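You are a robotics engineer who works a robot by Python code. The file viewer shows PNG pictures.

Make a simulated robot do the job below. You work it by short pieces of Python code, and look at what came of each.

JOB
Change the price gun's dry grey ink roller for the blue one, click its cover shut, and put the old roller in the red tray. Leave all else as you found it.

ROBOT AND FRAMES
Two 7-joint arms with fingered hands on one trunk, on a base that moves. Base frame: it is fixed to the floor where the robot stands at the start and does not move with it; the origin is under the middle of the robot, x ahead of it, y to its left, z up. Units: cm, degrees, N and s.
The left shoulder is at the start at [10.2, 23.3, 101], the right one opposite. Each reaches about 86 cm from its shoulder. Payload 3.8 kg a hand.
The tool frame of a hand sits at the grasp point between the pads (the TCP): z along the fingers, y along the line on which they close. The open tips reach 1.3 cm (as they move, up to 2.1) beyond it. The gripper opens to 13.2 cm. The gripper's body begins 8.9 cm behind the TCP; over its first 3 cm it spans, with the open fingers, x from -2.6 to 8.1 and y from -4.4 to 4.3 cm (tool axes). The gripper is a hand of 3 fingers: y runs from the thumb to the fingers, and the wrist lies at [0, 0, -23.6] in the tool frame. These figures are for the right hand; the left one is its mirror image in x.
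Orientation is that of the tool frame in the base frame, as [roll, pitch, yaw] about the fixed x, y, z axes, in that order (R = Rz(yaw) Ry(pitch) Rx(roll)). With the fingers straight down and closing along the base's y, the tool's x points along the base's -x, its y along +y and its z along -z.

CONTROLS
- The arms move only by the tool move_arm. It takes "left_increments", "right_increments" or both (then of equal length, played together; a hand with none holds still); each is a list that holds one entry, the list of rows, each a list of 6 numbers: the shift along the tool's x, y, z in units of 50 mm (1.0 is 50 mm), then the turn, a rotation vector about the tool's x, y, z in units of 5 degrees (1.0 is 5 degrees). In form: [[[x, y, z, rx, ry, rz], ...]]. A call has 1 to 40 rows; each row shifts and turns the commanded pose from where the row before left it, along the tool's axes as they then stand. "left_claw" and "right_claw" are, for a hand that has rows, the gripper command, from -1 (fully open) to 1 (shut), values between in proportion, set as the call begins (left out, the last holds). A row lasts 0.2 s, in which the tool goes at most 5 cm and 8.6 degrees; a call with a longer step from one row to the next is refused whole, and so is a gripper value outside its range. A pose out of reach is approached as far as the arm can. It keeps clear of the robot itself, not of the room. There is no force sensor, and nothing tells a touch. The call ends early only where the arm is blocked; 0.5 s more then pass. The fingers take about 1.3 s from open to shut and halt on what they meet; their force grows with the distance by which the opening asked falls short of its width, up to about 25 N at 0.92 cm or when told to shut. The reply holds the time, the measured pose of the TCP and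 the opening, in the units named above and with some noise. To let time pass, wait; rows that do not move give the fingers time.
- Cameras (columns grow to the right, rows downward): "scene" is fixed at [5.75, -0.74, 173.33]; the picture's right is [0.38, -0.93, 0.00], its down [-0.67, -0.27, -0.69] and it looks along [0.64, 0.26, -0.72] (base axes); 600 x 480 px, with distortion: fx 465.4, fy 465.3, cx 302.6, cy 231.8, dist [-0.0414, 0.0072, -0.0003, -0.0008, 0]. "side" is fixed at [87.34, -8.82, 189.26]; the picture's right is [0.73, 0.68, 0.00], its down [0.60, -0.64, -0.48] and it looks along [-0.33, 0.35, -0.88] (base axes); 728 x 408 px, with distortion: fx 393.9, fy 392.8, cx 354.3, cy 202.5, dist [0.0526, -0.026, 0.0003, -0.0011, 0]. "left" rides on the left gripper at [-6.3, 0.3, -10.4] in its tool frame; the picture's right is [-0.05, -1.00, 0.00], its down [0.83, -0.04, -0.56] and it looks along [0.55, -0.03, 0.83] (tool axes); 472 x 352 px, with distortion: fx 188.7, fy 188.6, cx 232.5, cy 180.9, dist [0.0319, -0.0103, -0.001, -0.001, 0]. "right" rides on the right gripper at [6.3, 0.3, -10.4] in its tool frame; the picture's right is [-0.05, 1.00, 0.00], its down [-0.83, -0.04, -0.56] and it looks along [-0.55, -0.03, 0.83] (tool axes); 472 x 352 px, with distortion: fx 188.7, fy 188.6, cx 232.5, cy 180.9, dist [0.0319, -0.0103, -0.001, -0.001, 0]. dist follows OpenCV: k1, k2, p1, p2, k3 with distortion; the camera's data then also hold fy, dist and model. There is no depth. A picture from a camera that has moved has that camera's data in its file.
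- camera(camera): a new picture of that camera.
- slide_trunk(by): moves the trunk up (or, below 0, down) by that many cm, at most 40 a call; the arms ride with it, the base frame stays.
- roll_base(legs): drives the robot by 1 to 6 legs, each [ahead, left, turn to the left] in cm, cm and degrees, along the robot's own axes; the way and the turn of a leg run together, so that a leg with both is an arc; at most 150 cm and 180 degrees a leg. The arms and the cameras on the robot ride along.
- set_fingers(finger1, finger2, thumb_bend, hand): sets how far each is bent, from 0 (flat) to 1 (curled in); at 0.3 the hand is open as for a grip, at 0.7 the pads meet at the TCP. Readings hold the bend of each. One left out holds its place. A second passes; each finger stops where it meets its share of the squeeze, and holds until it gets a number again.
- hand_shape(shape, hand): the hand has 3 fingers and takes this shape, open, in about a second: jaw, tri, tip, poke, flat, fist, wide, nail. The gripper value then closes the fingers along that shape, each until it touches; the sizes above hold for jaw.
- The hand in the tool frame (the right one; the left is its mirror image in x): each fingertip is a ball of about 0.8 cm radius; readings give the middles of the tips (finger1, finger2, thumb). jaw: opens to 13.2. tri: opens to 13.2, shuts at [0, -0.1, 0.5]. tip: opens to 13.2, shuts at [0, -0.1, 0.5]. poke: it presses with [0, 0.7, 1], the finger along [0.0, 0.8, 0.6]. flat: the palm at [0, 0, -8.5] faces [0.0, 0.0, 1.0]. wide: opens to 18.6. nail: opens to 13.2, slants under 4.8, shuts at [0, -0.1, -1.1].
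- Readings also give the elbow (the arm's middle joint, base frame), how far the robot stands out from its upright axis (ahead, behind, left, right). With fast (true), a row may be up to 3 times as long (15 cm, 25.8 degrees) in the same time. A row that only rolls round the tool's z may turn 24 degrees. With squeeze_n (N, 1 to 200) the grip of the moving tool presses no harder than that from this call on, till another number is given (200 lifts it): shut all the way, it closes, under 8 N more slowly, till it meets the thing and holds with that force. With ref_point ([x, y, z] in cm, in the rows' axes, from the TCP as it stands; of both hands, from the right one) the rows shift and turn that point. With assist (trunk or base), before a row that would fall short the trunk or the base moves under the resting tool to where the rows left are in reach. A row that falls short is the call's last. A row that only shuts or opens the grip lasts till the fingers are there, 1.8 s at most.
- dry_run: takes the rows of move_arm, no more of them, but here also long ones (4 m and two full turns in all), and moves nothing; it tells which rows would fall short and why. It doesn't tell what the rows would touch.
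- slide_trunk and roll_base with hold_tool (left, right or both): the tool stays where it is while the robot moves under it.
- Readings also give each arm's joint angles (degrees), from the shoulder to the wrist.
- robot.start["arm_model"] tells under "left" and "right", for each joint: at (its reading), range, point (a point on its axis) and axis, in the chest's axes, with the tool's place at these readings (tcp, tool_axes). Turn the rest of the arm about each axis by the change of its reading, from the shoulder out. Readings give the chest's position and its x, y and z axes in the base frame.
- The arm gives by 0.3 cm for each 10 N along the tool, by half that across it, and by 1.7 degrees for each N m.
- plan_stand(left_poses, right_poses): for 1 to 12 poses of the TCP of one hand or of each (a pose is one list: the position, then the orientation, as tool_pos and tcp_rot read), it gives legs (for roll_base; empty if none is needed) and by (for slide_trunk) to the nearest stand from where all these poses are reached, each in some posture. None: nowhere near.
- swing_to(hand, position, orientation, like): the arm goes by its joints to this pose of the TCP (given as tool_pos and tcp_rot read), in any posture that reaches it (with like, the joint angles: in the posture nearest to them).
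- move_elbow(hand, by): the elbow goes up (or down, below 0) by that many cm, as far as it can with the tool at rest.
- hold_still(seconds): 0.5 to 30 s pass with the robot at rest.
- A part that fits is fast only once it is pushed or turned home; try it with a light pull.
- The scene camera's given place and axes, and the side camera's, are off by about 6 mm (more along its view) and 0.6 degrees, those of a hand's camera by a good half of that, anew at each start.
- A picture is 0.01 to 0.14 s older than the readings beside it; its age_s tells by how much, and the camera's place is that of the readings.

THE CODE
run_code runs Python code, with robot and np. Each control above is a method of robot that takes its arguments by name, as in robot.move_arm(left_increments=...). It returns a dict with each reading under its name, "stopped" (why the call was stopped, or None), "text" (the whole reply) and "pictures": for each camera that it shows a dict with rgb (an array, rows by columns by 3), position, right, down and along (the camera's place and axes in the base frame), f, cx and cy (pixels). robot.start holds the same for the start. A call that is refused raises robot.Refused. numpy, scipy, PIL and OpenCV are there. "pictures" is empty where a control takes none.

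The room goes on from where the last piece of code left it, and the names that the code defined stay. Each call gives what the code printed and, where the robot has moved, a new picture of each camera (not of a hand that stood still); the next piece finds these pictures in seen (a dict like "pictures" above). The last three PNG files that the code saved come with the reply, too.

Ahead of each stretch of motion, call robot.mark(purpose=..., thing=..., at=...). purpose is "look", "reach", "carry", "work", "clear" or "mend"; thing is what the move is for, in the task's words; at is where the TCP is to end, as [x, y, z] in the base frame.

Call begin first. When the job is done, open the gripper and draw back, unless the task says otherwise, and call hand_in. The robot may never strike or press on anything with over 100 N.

Request:
begin()

```text
The code runs in /workdir/runs/start0.
clock: 0.0
left_tool_pos: [44.0, 27.66, 101.97]
left_tcp_rot: [-180.0, 0.0, 180.0]
left_grip_width: 13.18
left_shape: jaw
left_bend: [0.3, 0.3, 0.3]
left_fingertips: [[-1.25, 7.41, 0.51], [1.22, 7.43, 0.46], [-0.01, -7.54, 0.44]]
left_joint angles: [132.3, 87.4, -59.9, 106.1, -62.5, 115.2, -32.8]
left_elbow: [27.51, 48.56, 111.79]
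right_tool_pos: [41.94, -13.38, 100.31]
right_tcp_rot: [-180.0, 0.0, 180.0]
right_grip_width: 13.2
right_shape: jaw
right_bend: [0.3, 0.3, 0.3]
right_fingertips: [[1.14, 7.39, 0.46], [-1.21, 7.37, 0.46], [0.01, -7.53, 0.38]]
right_joint angles: [128.3, 63.7, -49.5, 110.3, 116.7, -115.2, -5.2]
right_elbow: [36.65, -39.22, 110.15]
trunk travel left (down, up): [-30.0, 18.2]
robot x, y, heading: [0.18, -0.06, 0.2]
stands out: [52.7, 28.9, 55.4, 46.6]
chest position: [5.47, 0.02, 100.18]
chest axes: [[0.8433, 0.0, -0.5375], [0.0, 1.0, 0.0], [0.5375, 0.0, 0.8433]]
at 0 s; pictures: scene, right, left, side
```

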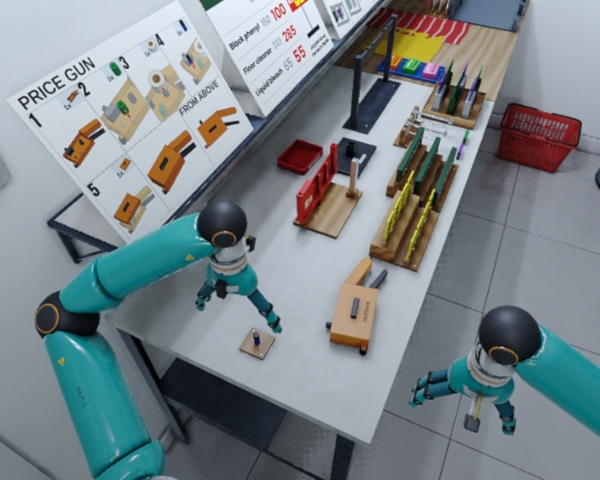

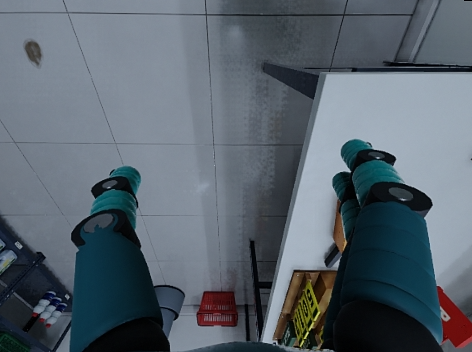

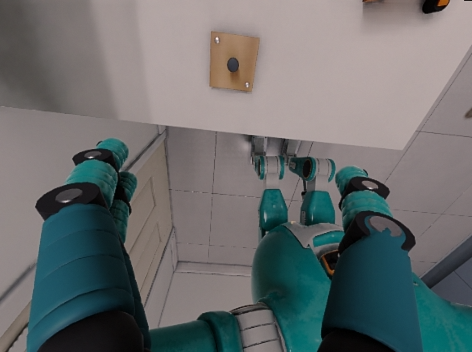

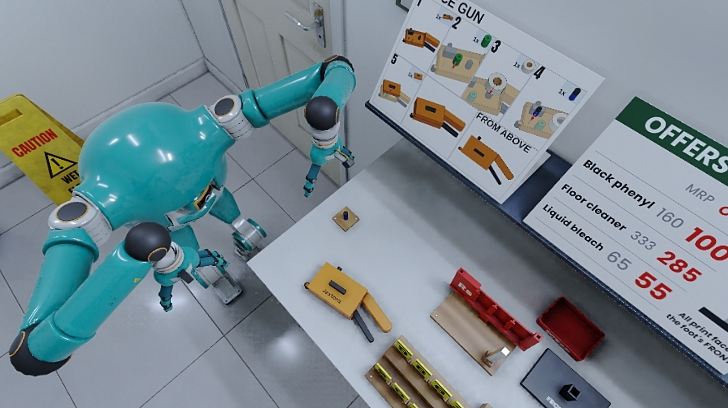

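```python
from PIL import Image
import cv2, os
print(os.getcwd())
print(robot.start.keys())
P=robot.start['pictures']
for k,v in P.items():
    print(k,{a:(b if a!='rgb' else b.shape) for a,b in v.items()})
def crop(p,box,s,name):
    im=Image.fromarray(p['rgb'] if isinstance(p,dict) else p).crop(box)
    im=im.resize((im.width*s,im.height*s),Image.LANCZOS); im.save(name); return im
crop(P['scene'],(0,0,260,250),5,'a.png')
crop(P['side'],(360,0,610,210),5,'b.png')
crop(P['scene'],(230,240,410,380),7,'c.png')
print(robot.start['arm_model'])
```

```text
/workdir/runs/start0
dict_keys(['stopped', 'text', 'clock', 'left_tool_pos', 'left_tcp_rot', 'left_grip_width', 'left_shape', 'left_bend', 'left_fingertips', 'left_joint angles', 'left_elbow', 'right_tool_pos', 'right_tcp_rot', 'right_grip_width', 'right_shape', 'right_bend', 'right_fingertips', 'right_joint angles', 'right_elbow', 'trunk travel left (down, up)', 'robot x, y, heading', 'stands out', 'chest position', 'chest axes', 'pictures', 'arm_model'])
scene {'position': array([  5.75,  -0.74, 173.33]), 'right': array([ 0.375, -0.927,  0.   ]), 'down': array([-0.6704, -0.2712, -0.6907]), 'along': array([ 0.6403,  0.259 , -0.7232]), 'f': 465.4, 'cx': 302.6, 'cy': 231.8, 'fy': 465.3, 'dist': array([-0.0414,  0.0072, -0.0003, -0.0008,  0.    ]), 'model': 'radial', 'age_s': 0.096, 'rgb': (480, 600, 3)}
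right {'position': array([ 35.56, -13.05, 110.58]), 'right': array([ 5.220e-02,  9.986e-01, -6.000e-04]), 'down': array([ 0.8307, -0.0431,  0.5551]), 'along': array([ 0.5542, -0.0295, -0.8318]), 'f': 188.7, 'cx': 232.5, 'cy': 180.9, 'fy': 188.6, 'dist': array([ 0.0319, -0.0103, -0.001 , -0.001 ,  0.    ]), 'model': 'radial', 'age_s': 0.129, 'rgb': (352, 472, 3)}
left {'position': array([ 50.31,  28.06, 112.39]), 'right': array([ 5.310e-02, -9.985e-01,  7.000e-04]), 'down': array([-0.8308, -0.0438,  0.5548]), 'along': array([-0.5541, -0.03  , -0.8319]), 'f': 188.7, 'cx': 232.5, 'cy': 180.9, 'fy': 188.6, 'dist': array([ 0.0319, -0.0103, -0.001 , -0.001 ,  0.    ]), 'model': 'radial', 'age_s': 0.106, 'rgb': (352, 472, 3)}
side {'position': array([ 87.34,  -8.82, 189.26]), 'right': array([0.7292, 0.6843, 0.    ]), 'down': array([ 0.5991, -0.6384, -0.4832]), 'along': array([-0.3307,  0.3523, -0.8755]), 'f': 393.9, 'cx': 354.3, 'cy': 202.5, 'fy': 392.8, 'dist': array([ 0.0526, -0.026 ,  0.0003, -0.0011,  0.    ]), 'model': 'radial', 'age_s': 0.096, 'rgb': (408, 728, 3)}
{'left': {'at': [132.29, 87.39, -59.9, 106.14, -62.49, 115.16, -32.79], 'range': [[-66.0, 170.0], [-23.0, 147.0], [-147.0, 147.0], [2.0, 144.0], [-164.0, 164.0], [-115.0, 115.0], [-172.0, 172.0]], 'point': [[2.0, 17.39, 0.0], [3.51, 23.28, 3.26], [5.93, 31.32, 8.06], [12.37, 48.46, 21.58], [15.06, 43.12, 29.57], [18.8, 27.73, 42.16], [21.75, 27.72, 37.52]], 'axis': [[0.0, -0.9553, -0.2955], [-0.6728, -0.2186, 0.7067], [-0.2506, -0.8315, -0.4958], [0.9312, -0.067, -0.3583], [-0.1846, 0.7609, -0.6221], [0.7089, 0.5416, 0.4519], [-0.5377, 0.0002, 0.8432]], 'slides': [False, False, False, False, False, False, False], 'tcp': [31.5, 27.72, 22.23], 'tool_axes': [[-0.8432, 0.0, -0.5377], [0.0, 1.0, -0.0002], [0.5377, -0.0002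, -0.8432]]}, 'right': {'at': [128.3, 63.72, -49.47, 110.27, 116.7, -115.16, -5.24], 'range': [[-66.0, 170.0], [-23.0, 147.0], [-147.0, 147.0], [2.0, 144.0], [-164.0, 164.0], [-115.0, 115.0], [-172.0, 172.0]], 'point': [[2.0, -17.39, 0.0], [3.6, -23.32, 3.16], [8.82, -28.8, 9.17], [21.1, -39.38, 25.15], [21.11, -31.6, 31.39], [17.9, -13.36, 39.55], [20.86, -13.36, 34.91]], 'axis': [[0.0, -0.9553, 0.2955], [0.6198, -0.2319, -0.7497], [0.5399, -0.5673, 0.6218], [-0.8412, -0.3373, 0.4227], [-0.1589, 0.9013, 0.403], [0.8397, -0.0914, 0.5353], [0.5375, 0.0, -0.8432]], 'slides': [False, False, False, False, False, False, False], 'tcp': [30.6, -13.36, 19.62], 'tool_axes': [[-0.8432, 0.0001, -0.5375], [0.0, 1.0, 0.0], [0.5375, 0.0, -0.8432]]}}
at 0 s; pictures: a.png, b.png, c.png
```

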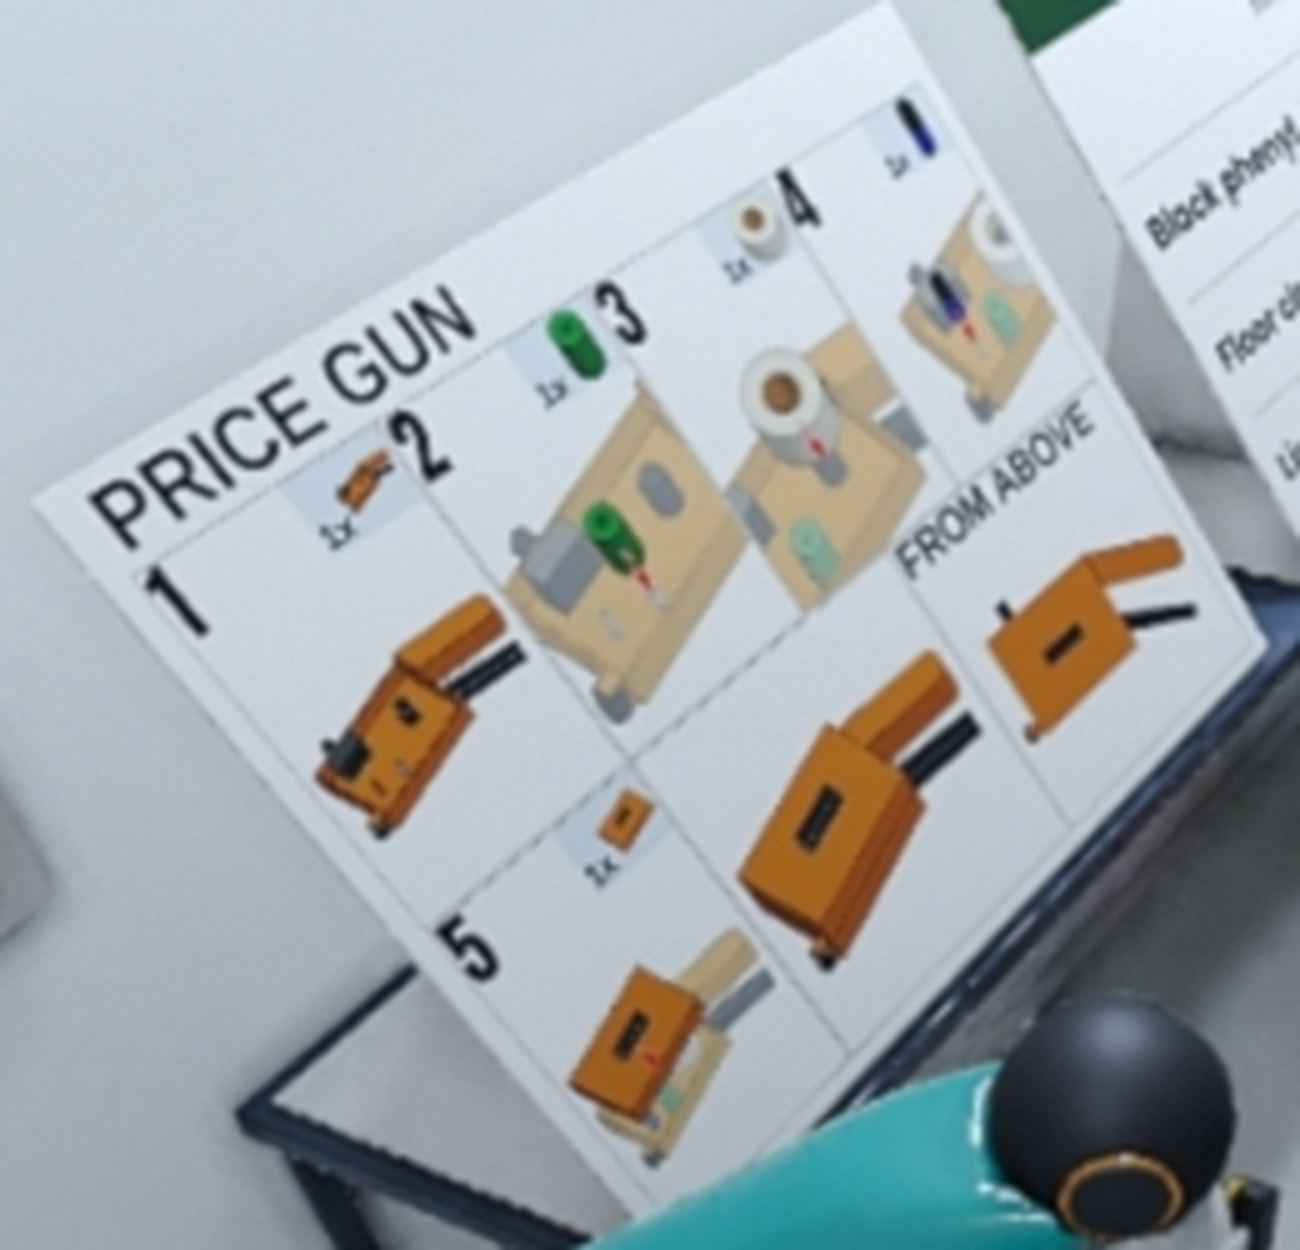

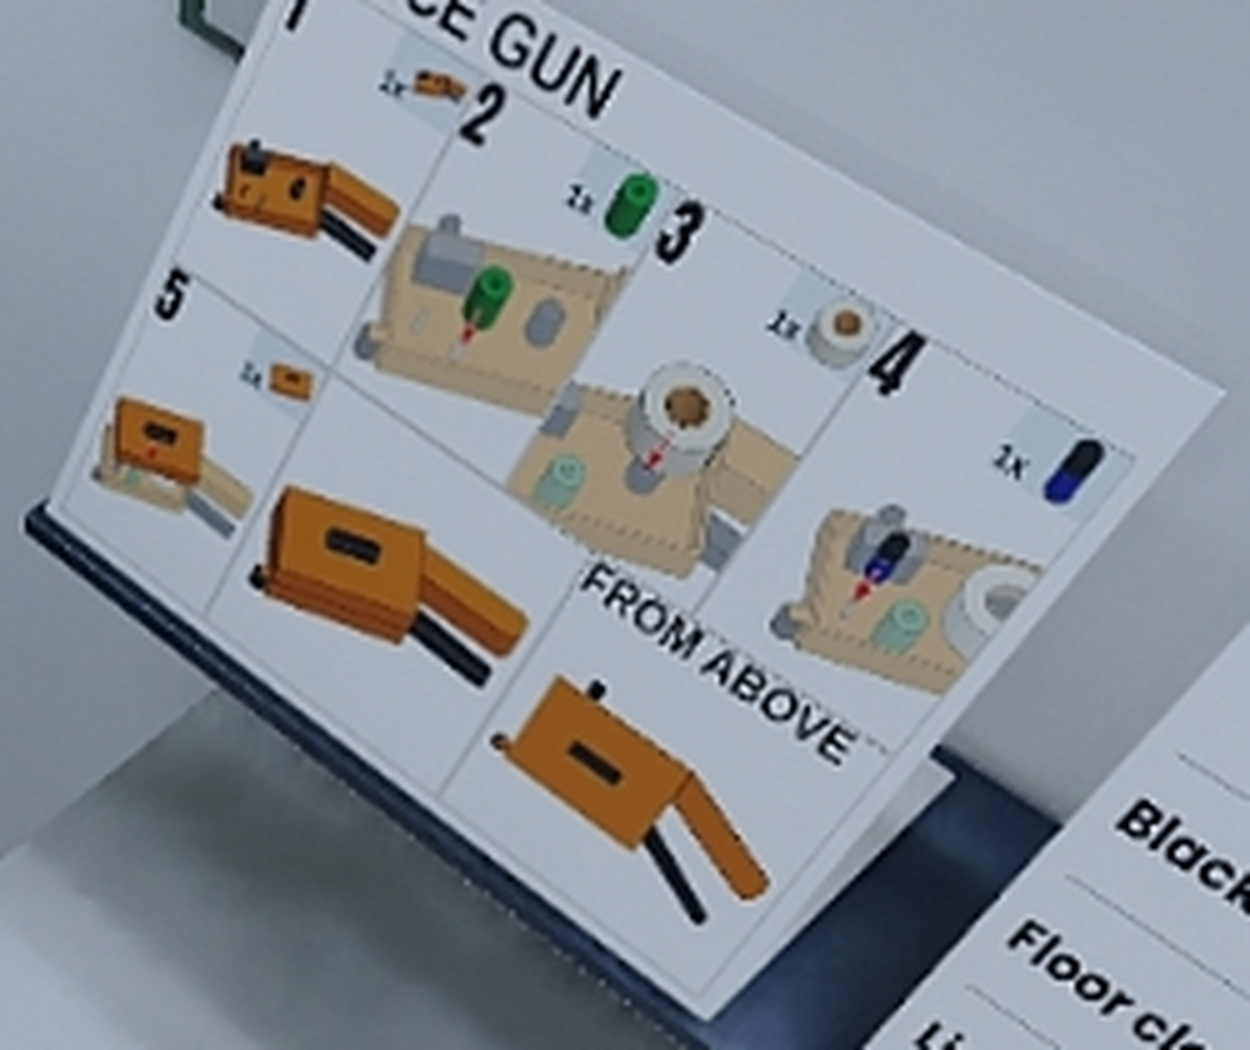

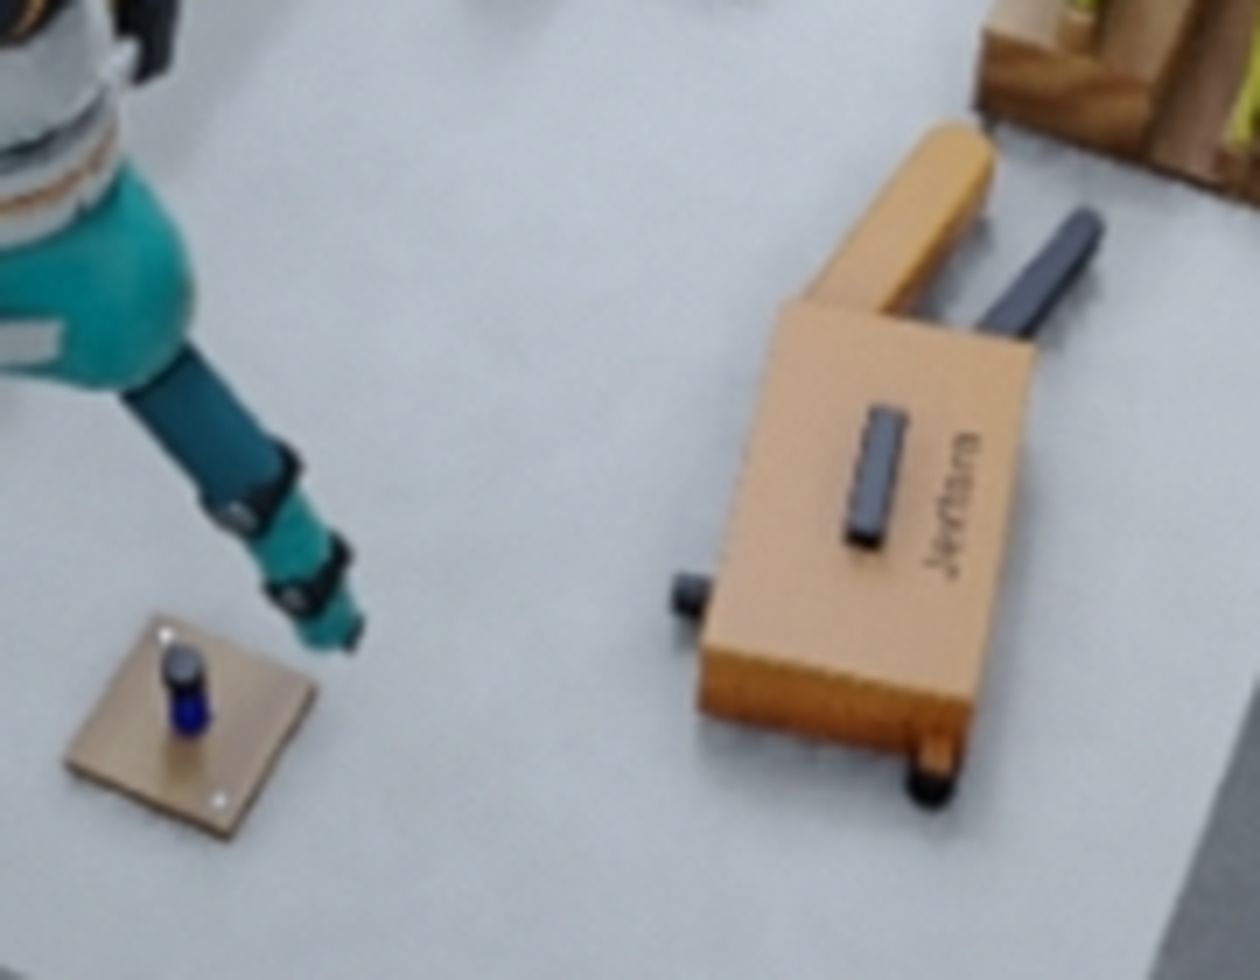

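```python
from scipy.spatial.transform import Rotation as Rot
def avg(cam,n=6):
    ps=[robot.camera(camera=cam)['pictures'][cam] for i in range(n)]
    p=dict(ps[-1]); p['rgb']=np.mean([q['rgb'].astype(float) for q in ps],0).round().astype(np.uint8)
    for k in ['position','right','down','along']: p[k]=np.mean([q[k] for q in ps],0)
    return p
def Kof(p): return np.array([[p['f'],0,p['cx']],[0,p['fy'],p['cy']],[0,0,1.]])
def Rof(p):
    R=np.array([p['right'],p['down'],p['along']]); u,s,vt=np.linalg.svd(R); return u@vt
def ray(p,uv):
    n=cv2.undistortPoints(np.array(uv,float).reshape(1,1,2),Kof(p),np.array(p['dist'],float)).ravel()
    d=Rof(p).T@np.array([n[0],n[1],1.]); return np.array(p['position'],float),d/np.linalg.norm(d)
def onz(p,uv,z):
    o,d=ray(p,uv); return o+d*(z-o[2])/d[2]
def proj(p,X):
    X=np.atleast_2d(np.array(X,float)); c=(X-p['position'])@Rof(p).T
    return cv2.projectPoints(c,np.zeros(3),np.zeros(3),Kof(p),np.array(p['dist'],float))[0].reshape(-1,2)
def tri(*obs):
    A=np.zeros((3,3));b=np.zeros(3);rs=[ray(p,uv) for p,uv in obs]
    for o,d in rs:
        M=np.eye(3)-np.outer(d,d);A+=M;b+=M@o
    X=np.linalg.solve(A,b)
    return X.round(2),[round(float(np.linalg.norm(np.cross(X-o,d))),2) for o,d in rs]
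from PIL import ImageDraw
def zoom(p,box,s,name,pts=None,step=10,gam=1.0):
    rgb=p['rgb']
    if gam!=1: rgb=(255*(rgb/255.)**gam).astype(np.uint8)
    im=Image.fromarray(rgb).crop(box); im=im.resize((im.width*s,im.height*s),Image.BICUBIC)
    d=ImageDraw.Draw(im)
    for u in range((box[0]//step+1)*step,box[2],step):
        x=(u-box[0]+.5)*s; d.line([(x,0),(x,8)],fill=(255,0,0)); d.text((x+2,8),str(u),fill=(255,0,0))
    for v in range((box[1]//step+1)*step,box[3],step):
        y=(v-box[1]+.5)*s; d.line([(0,y),(8,y)],fill=(255,0,0)); d.text((10,y-5),str(v),fill=(255,0,0))
    if pts is not None:
        for u,v in pts:
            x=(u-box[0]+.5)*s;y=(v-box[1]+.5)*s
            d.line([(x-5,y),(x+5,y)],fill=(0,255,0));d.line([(x,y-5),(x,y+5)],fill=(0,255,0))
    im.save(name)
S0=avg('scene');D0=avg('side');L0=avg('left');R0=avg('right')
zoom(S0,(310,245,400,365),10,'a.png')
zoom(D0,(290,195,410,355),8,'b.png')
zoom(L0,(180,0,472,130),4,'c.png')
print(robot.camera(camera='left')['text'])
```

```text
taken
at 0 s; pictures: a.png, b.png, c.png
```

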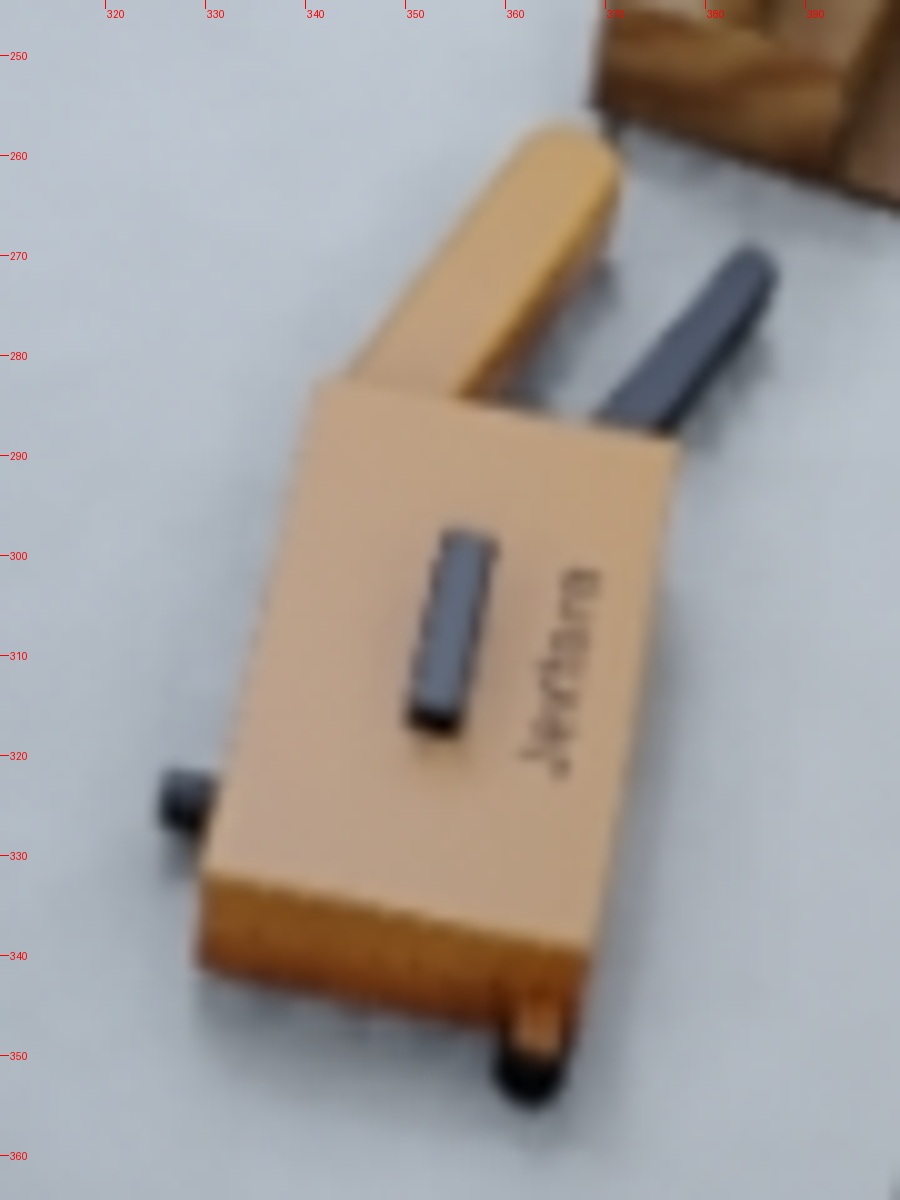

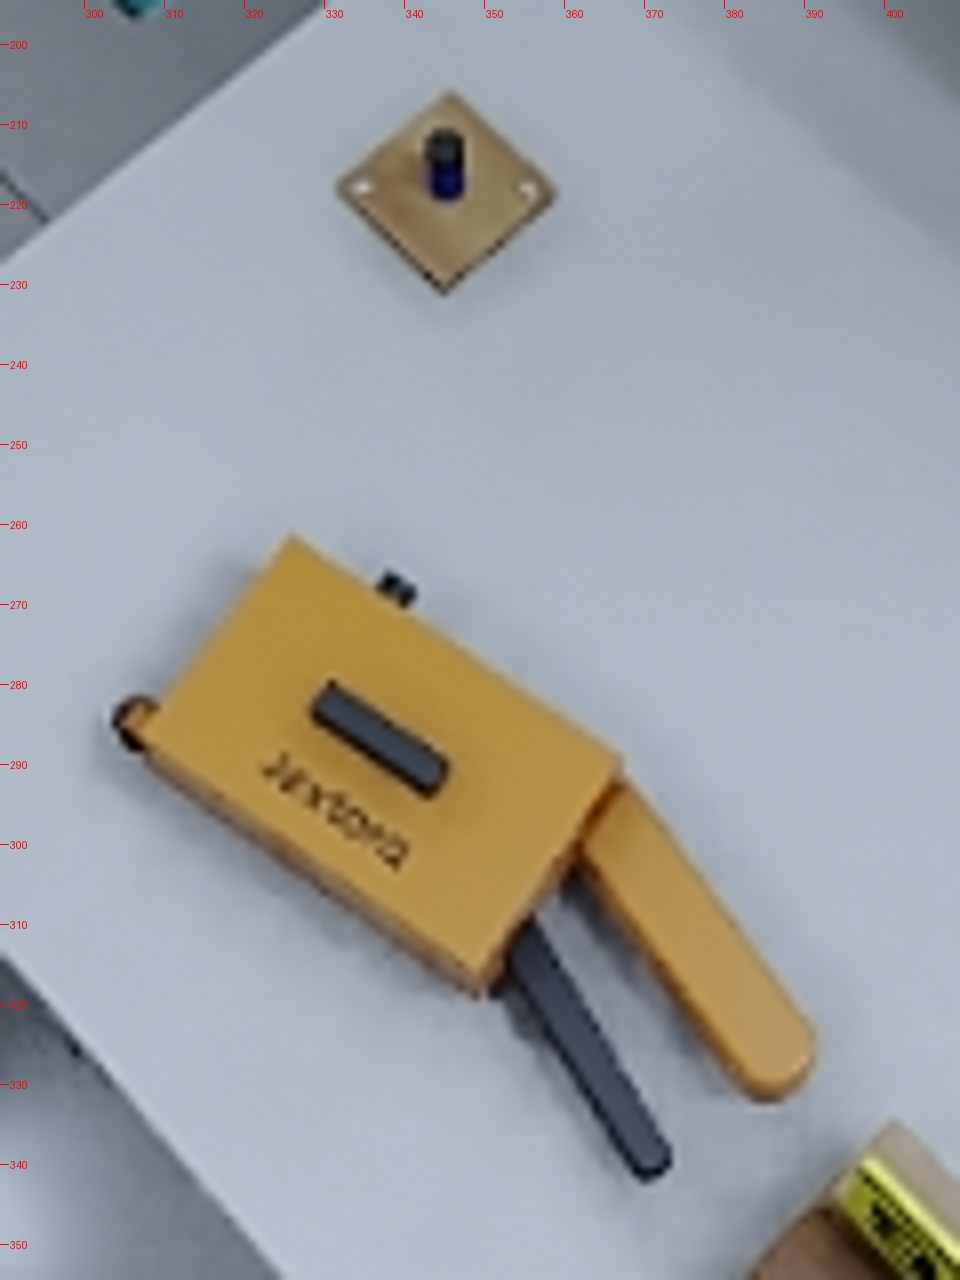

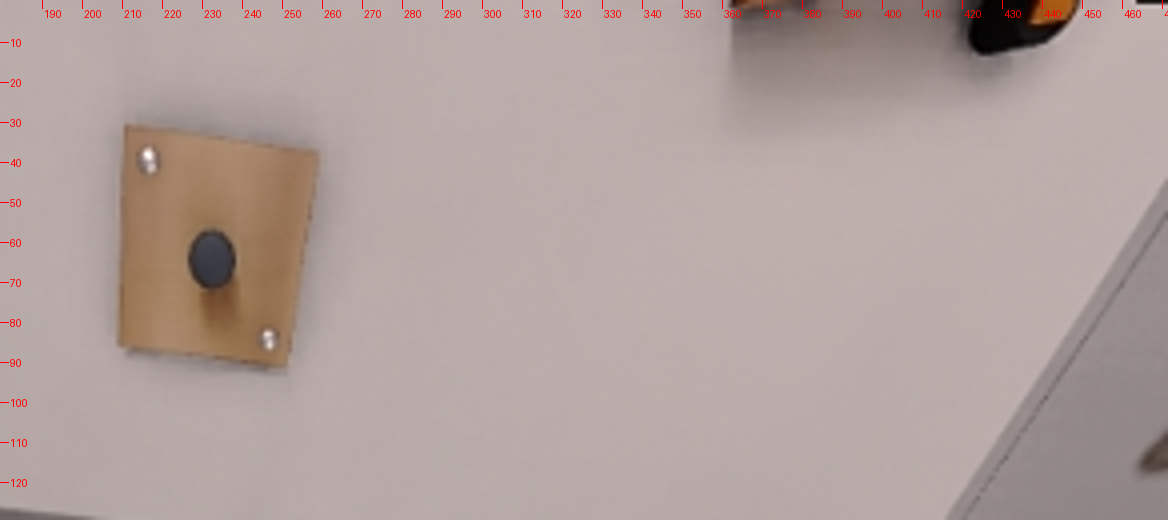

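```python
zoom(S0,(230,318,285,368),16,'a.png',step=5)
zoom(S0,(260,125,400,275),7,'b.png')
zoom(D0,(420,255,620,408),6,'c.png')
cs={'c1':((329.8,331.5),(326,261.3)),'c2':((340.8,282.3),(367.5,289.3)),'c3':((377.8,288.5),(349.3,317)),'c4':((368.6,339.3),(307,287.5)),
'ribfar':((356.6,297.7),(344.7,292)),'ribnear':((353,315),(329.5,281.6)),'hend':((366,258),(387,329)),'trig':((385,270),(371,340))}
for k,(a,b) in cs.items(): print(k,tri((S0,a),(D0,b)))
print('blue top',tri((S0,(256,334.7)),(D0,(345,212.7)),(L0,(232.4,64.2))))
print('screw1',tri((S0,(253.5,330.5)),(D0,(355.5,218)),(L0,(216.4,39.3))))
print('screw2',tri((S0,(261,354)),(D0,(334.8,217.8)),(L0,(246.6,84.3))))
```

```text
c1 (array([56.15, 13.39, 88.54]), [0.12, 0.12])
c2 (array([69.43, 15.44, 88.32]), [0.15, 0.15])
c3 (array([70.86,  7.08, 88.37]), [0.15, 0.15])
c4 (array([57.57,  5.16, 88.22]), [0.28, 0.28])
ribfar (array([65.85, 10.63, 89.48]), [0.14, 0.14])
ribnear (array([61.12,  9.92, 89.67]), [0.18, 0.18])
hend (array([79.57, 11.99, 87.12]), [0.53, 0.53])
trig (array([78.34,  7.09, 86.4 ]), [0.22, 0.22])
blue top (array([49.56, 27.69, 88.36]), [0.25, 0.18, 0.37])
screw1 (array([51.82, 29.64, 85.32]), [0.28, 0.2, 0.42])
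screw2 (array([47.37, 25.68, 85.15]), [0.26, 0.31, 0.42])
at 0 s; pictures: a.png, b.png, c.png
```

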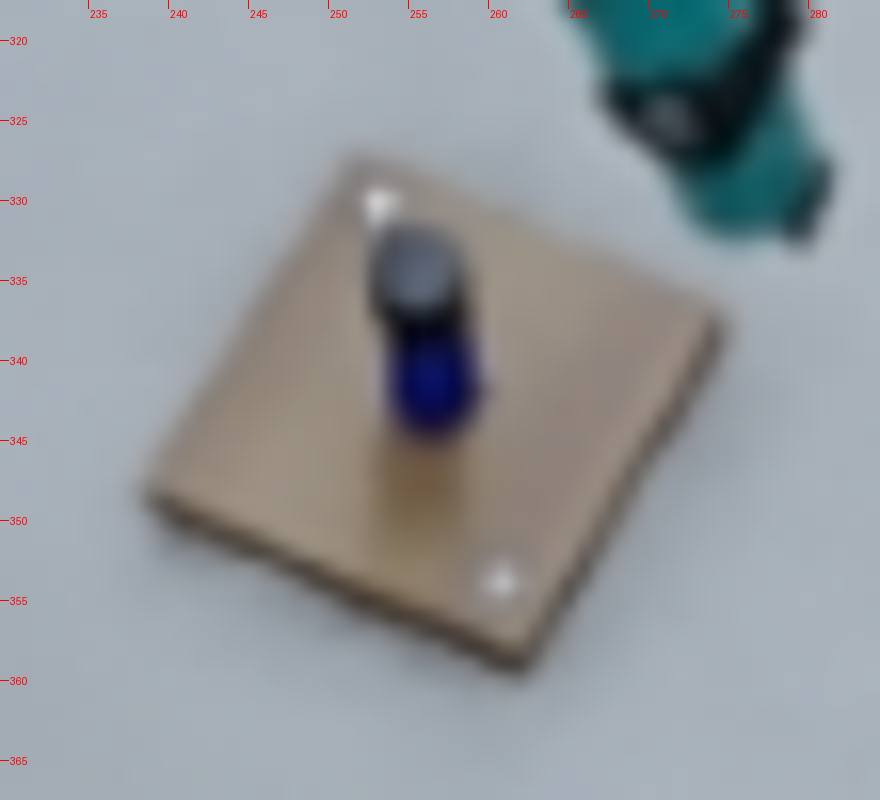

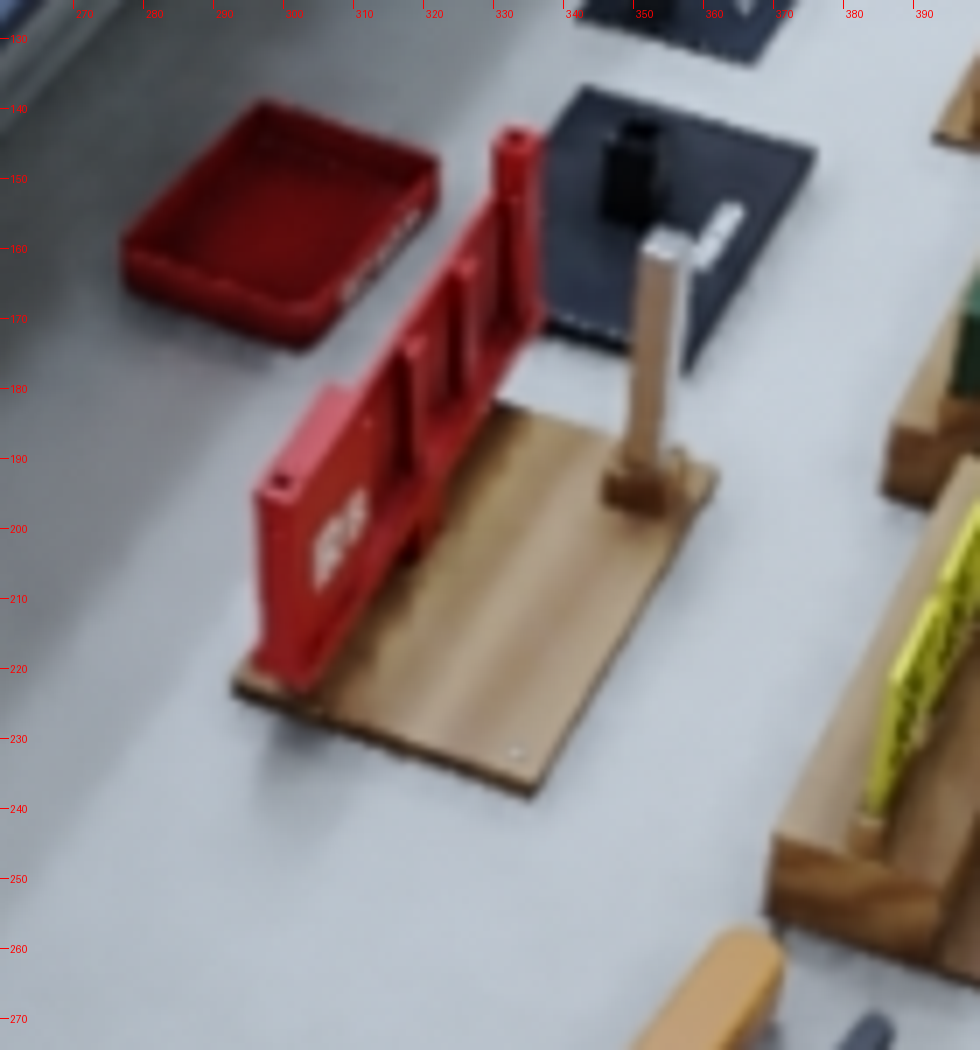

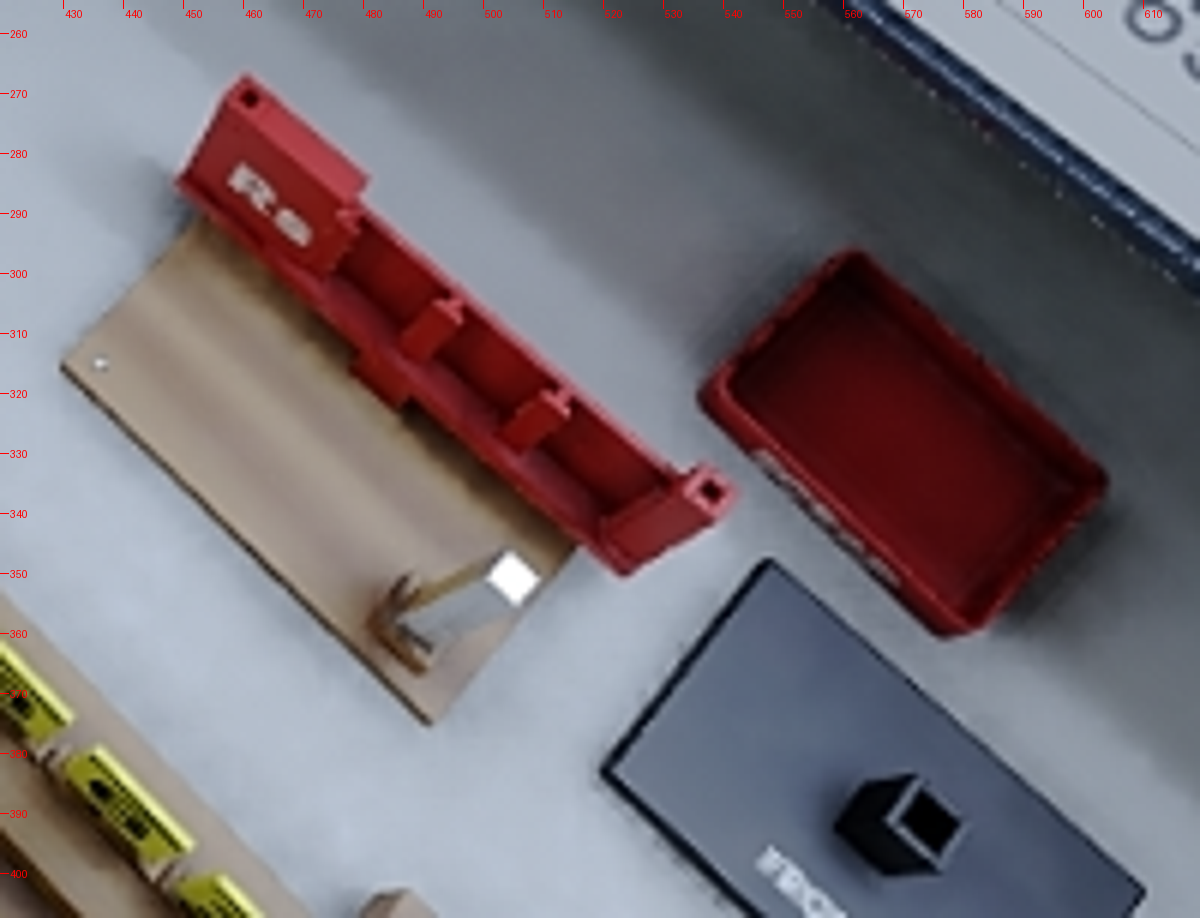

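```python
cs={'trayNR':((303,169),(538.5,319)),'trayNL':((277,159),(561,296.5)),'trayFL':((297,138.5),(604,334)),'trayFR':((322,147.5),(581,359.5)),
'redN':((299.7,193.3),(461,270.7)),'redF':((333,144),(537.7,336.3)),'post':((355,159),(505,351)),'boardNR':((335.5,237),(430,315.5)),'boardFR':((362,192.5),(491.5,374.5)),
'tabNR':((370,443),(247,262)),'sheetBL':((130,246),(370,102)),'sheetBR':((253,129),(501,204)),'sheetTR':((178,0),(605,79)),'yellowrack':((370.5,244),(401,335))}
for k,(a,b) in cs.items(): print(k,tri((S0,a),(D0,b)))
print(onz(S0,(108,322),84.6),onz(S0,(370,443),84.6),onz(S0,(490,110),84.6),onz(L0,(403,150),84.6),onz(L0,(0,106),84.6),onz(R0,(328,72),84.6))
zoom(S0,(0,100,320,480),3,'a.png',step=20)
zoom(D0,(130,60,560,408),3,'b.png',step=20)
```

```text
trayNR (array([105.56,  39.48,  87.33]), [0.03, 0.03])
trayNL (array([106.71,  48.35,  87.62]), [0.03, 0.03])
trayFL (array([118.82,  46.99,  87.59]), [0.1, 0.1])
trayFR (array([117.71,  38.04,  87.23]), [0.02, 0.02])
redN (array([84.43, 31.86, 97.76]), [0.02, 0.02])
redF (array([105.28,  30.63,  98.8 ]), [0.02, 0.02])
post (array([101.89,  23.3 ,  98.27]), [0.0, 0.0])
boardNR (array([85.3 , 22.15, 85.11]), [0.09, 0.09])
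boardFR (array([104.52,  21.02,  85.21]), [0.09, 0.09])
tabNR (array([38.92, -0.91, 84.39]), [0.08, 0.08])
sheetBL (array([ 42.72,  44.78, 115.74]), [0.47, 0.47])
sheetBR (array([ 82.41,  42.14, 114.99]), [0.1, 0.1])
sheetTR (array([ 83.37,  56.67, 140.32]), [0.24, 0.24])
yellowrack (array([83.09, 12.49, 88.68]), [0.07, 0.07])
[42.06275754 60.94241212 84.6       ] [38.84853177 -0.83078326 84.6       ] [164.95783693  -8.37003422  84.6       ] [39.02182168  0.56700209 84.6       ] [42.39762478 59.46352622 84.6       ] [38.01040866 -1.87766349 84.6       ]
at 0 s; pictures: a.png, b.png
```

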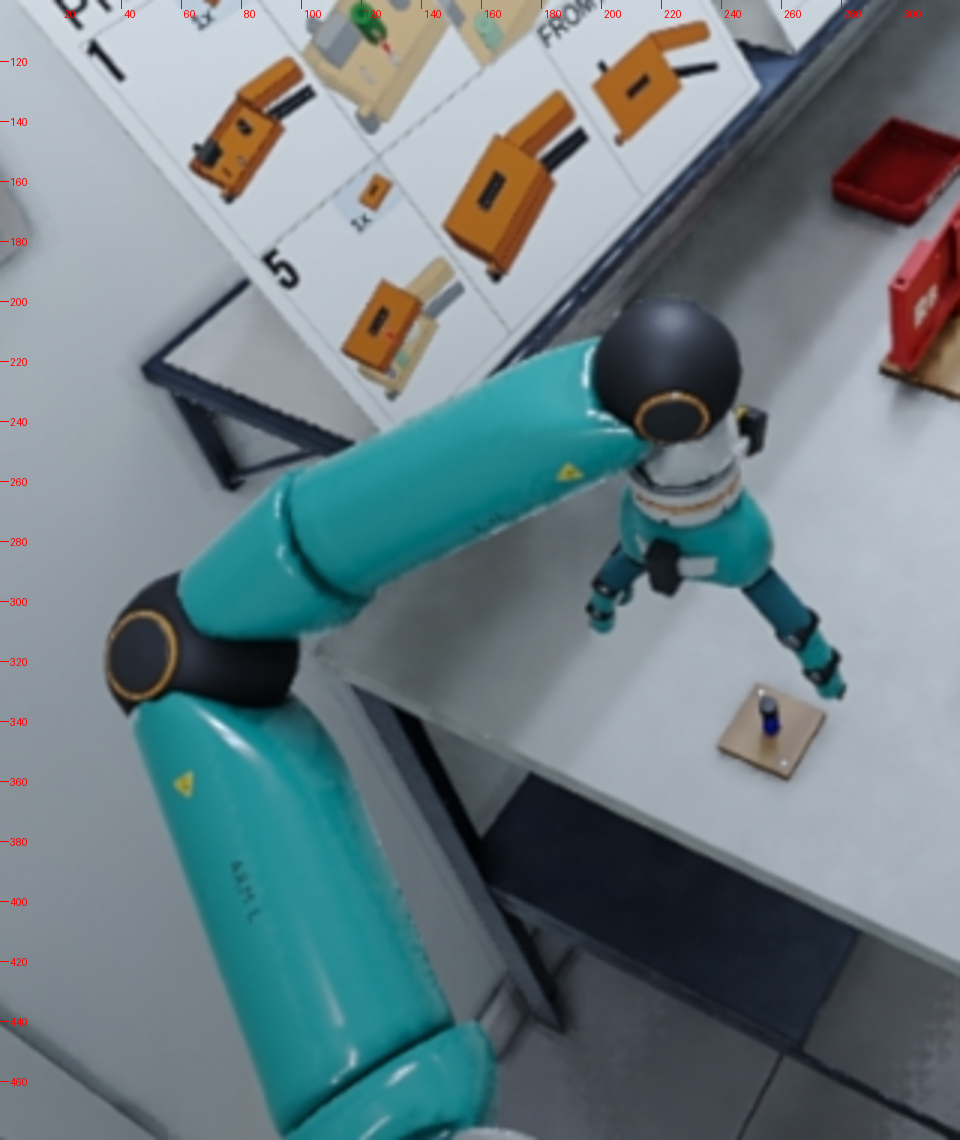

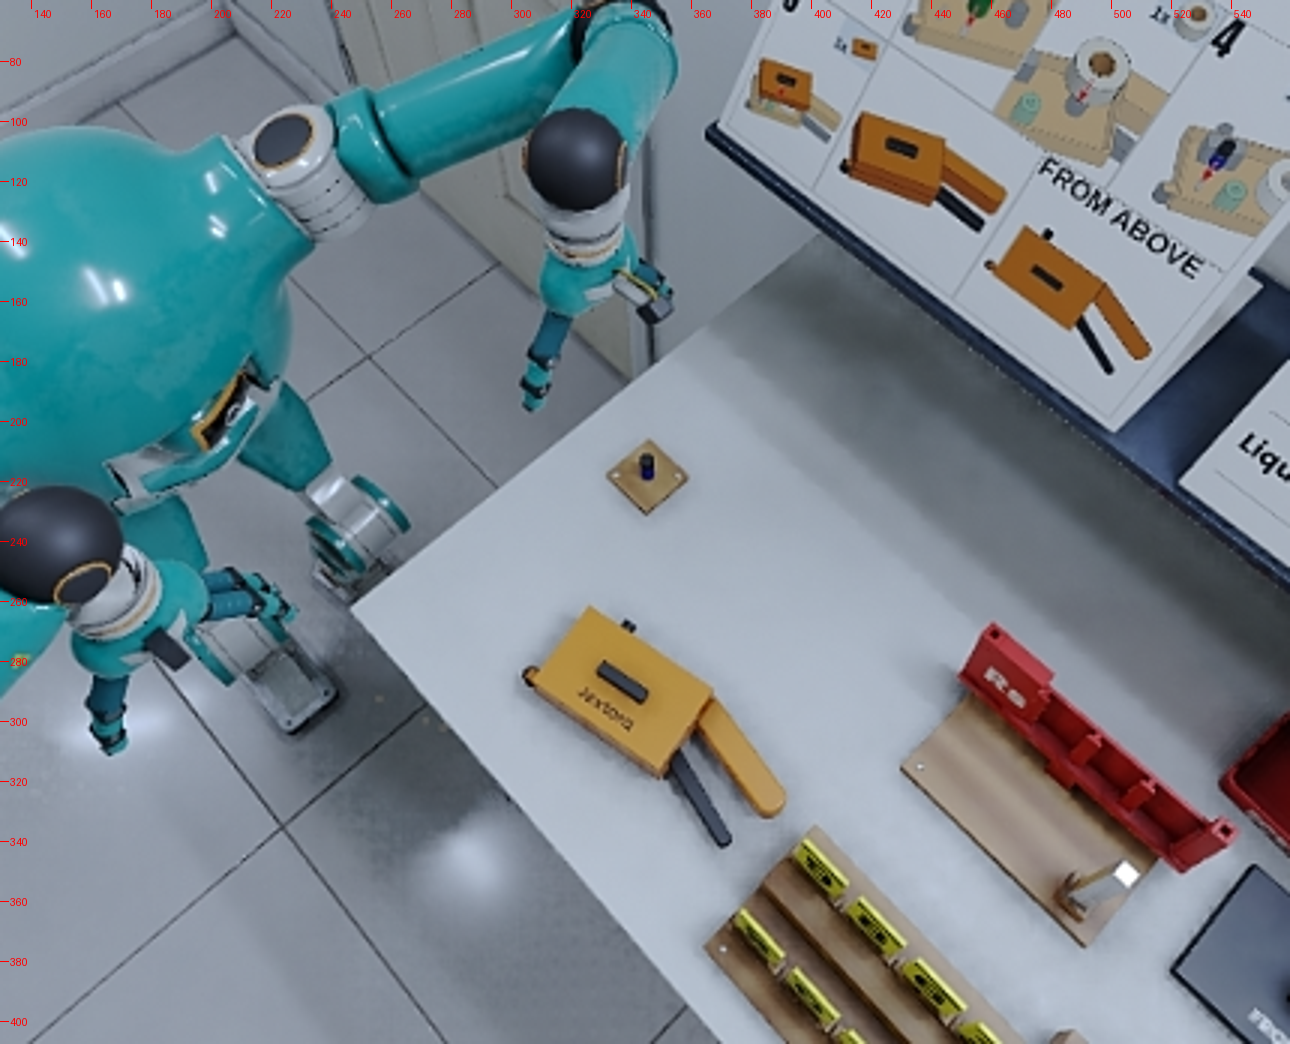

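```python
for n,uv in dict(legfoot=(263,66),bin=(170,290),basket=(215,292),shelf1=(70,300),shelf2=(40,255),shelf3=(0,220),bar=(253,241),bar2=(262,340),stain=(33,52)).items(): print(n,onz(R0,uv,0).round(0))
for n,uv in dict(basket=(530,170),legs=(340,478),r=(598,180)).items(): print(n,onz(S0,uv,0).round(0))
for n,uv in dict(footR=(228,304),footR2=(243,291),footL=(250,257),sign=(75,210),sign2=(85,140)).items(): print(n,onz(D0,uv,0).round(0))
for n,uv in dict(f1=(268,137),f2=(318,157),f3=(255,137)).items(): print(n,onz(L0,uv,2).round(0))
zoom(R0,(0,0,472,352),3,'a.png',step=20,gam=0.7)
zoom(S0,(320,0,600,280),4,'b.png',step=20,gam=0.8)
zoom(L0,(0,100,472,352),3,'c.png',step=20,gam=0.8)
```

```text
legfoot [42.  2.  0.]
bin [253. -95.  -0.]
basket [261. -45.   0.]
shelf1 [ 268. -216.    0.]
shelf2 [ 183. -199.    0.]
shelf3 [ 137. -203.    0.]
bar [175.  -2.   0.]
bar2 [410.  14.   0.]
stain [  31. -108.    0.]
basket [257. -46.   0.]
legs [55.  5.  0.]
r [263. -84.   0.]
footR [ 10. -14.   0.]
footR2 [10. -5.  0.]
footL [-1.  8.  0.]
sign [-89. -38.   0.]
sign2 [-128.  -10.    0.]
f1 [10.  4.  2.]
f2 [ -2. -30.   2.]
f3 [10. 12.  2.]
at 0 s; pictures: a.png, b.png, c.png
```

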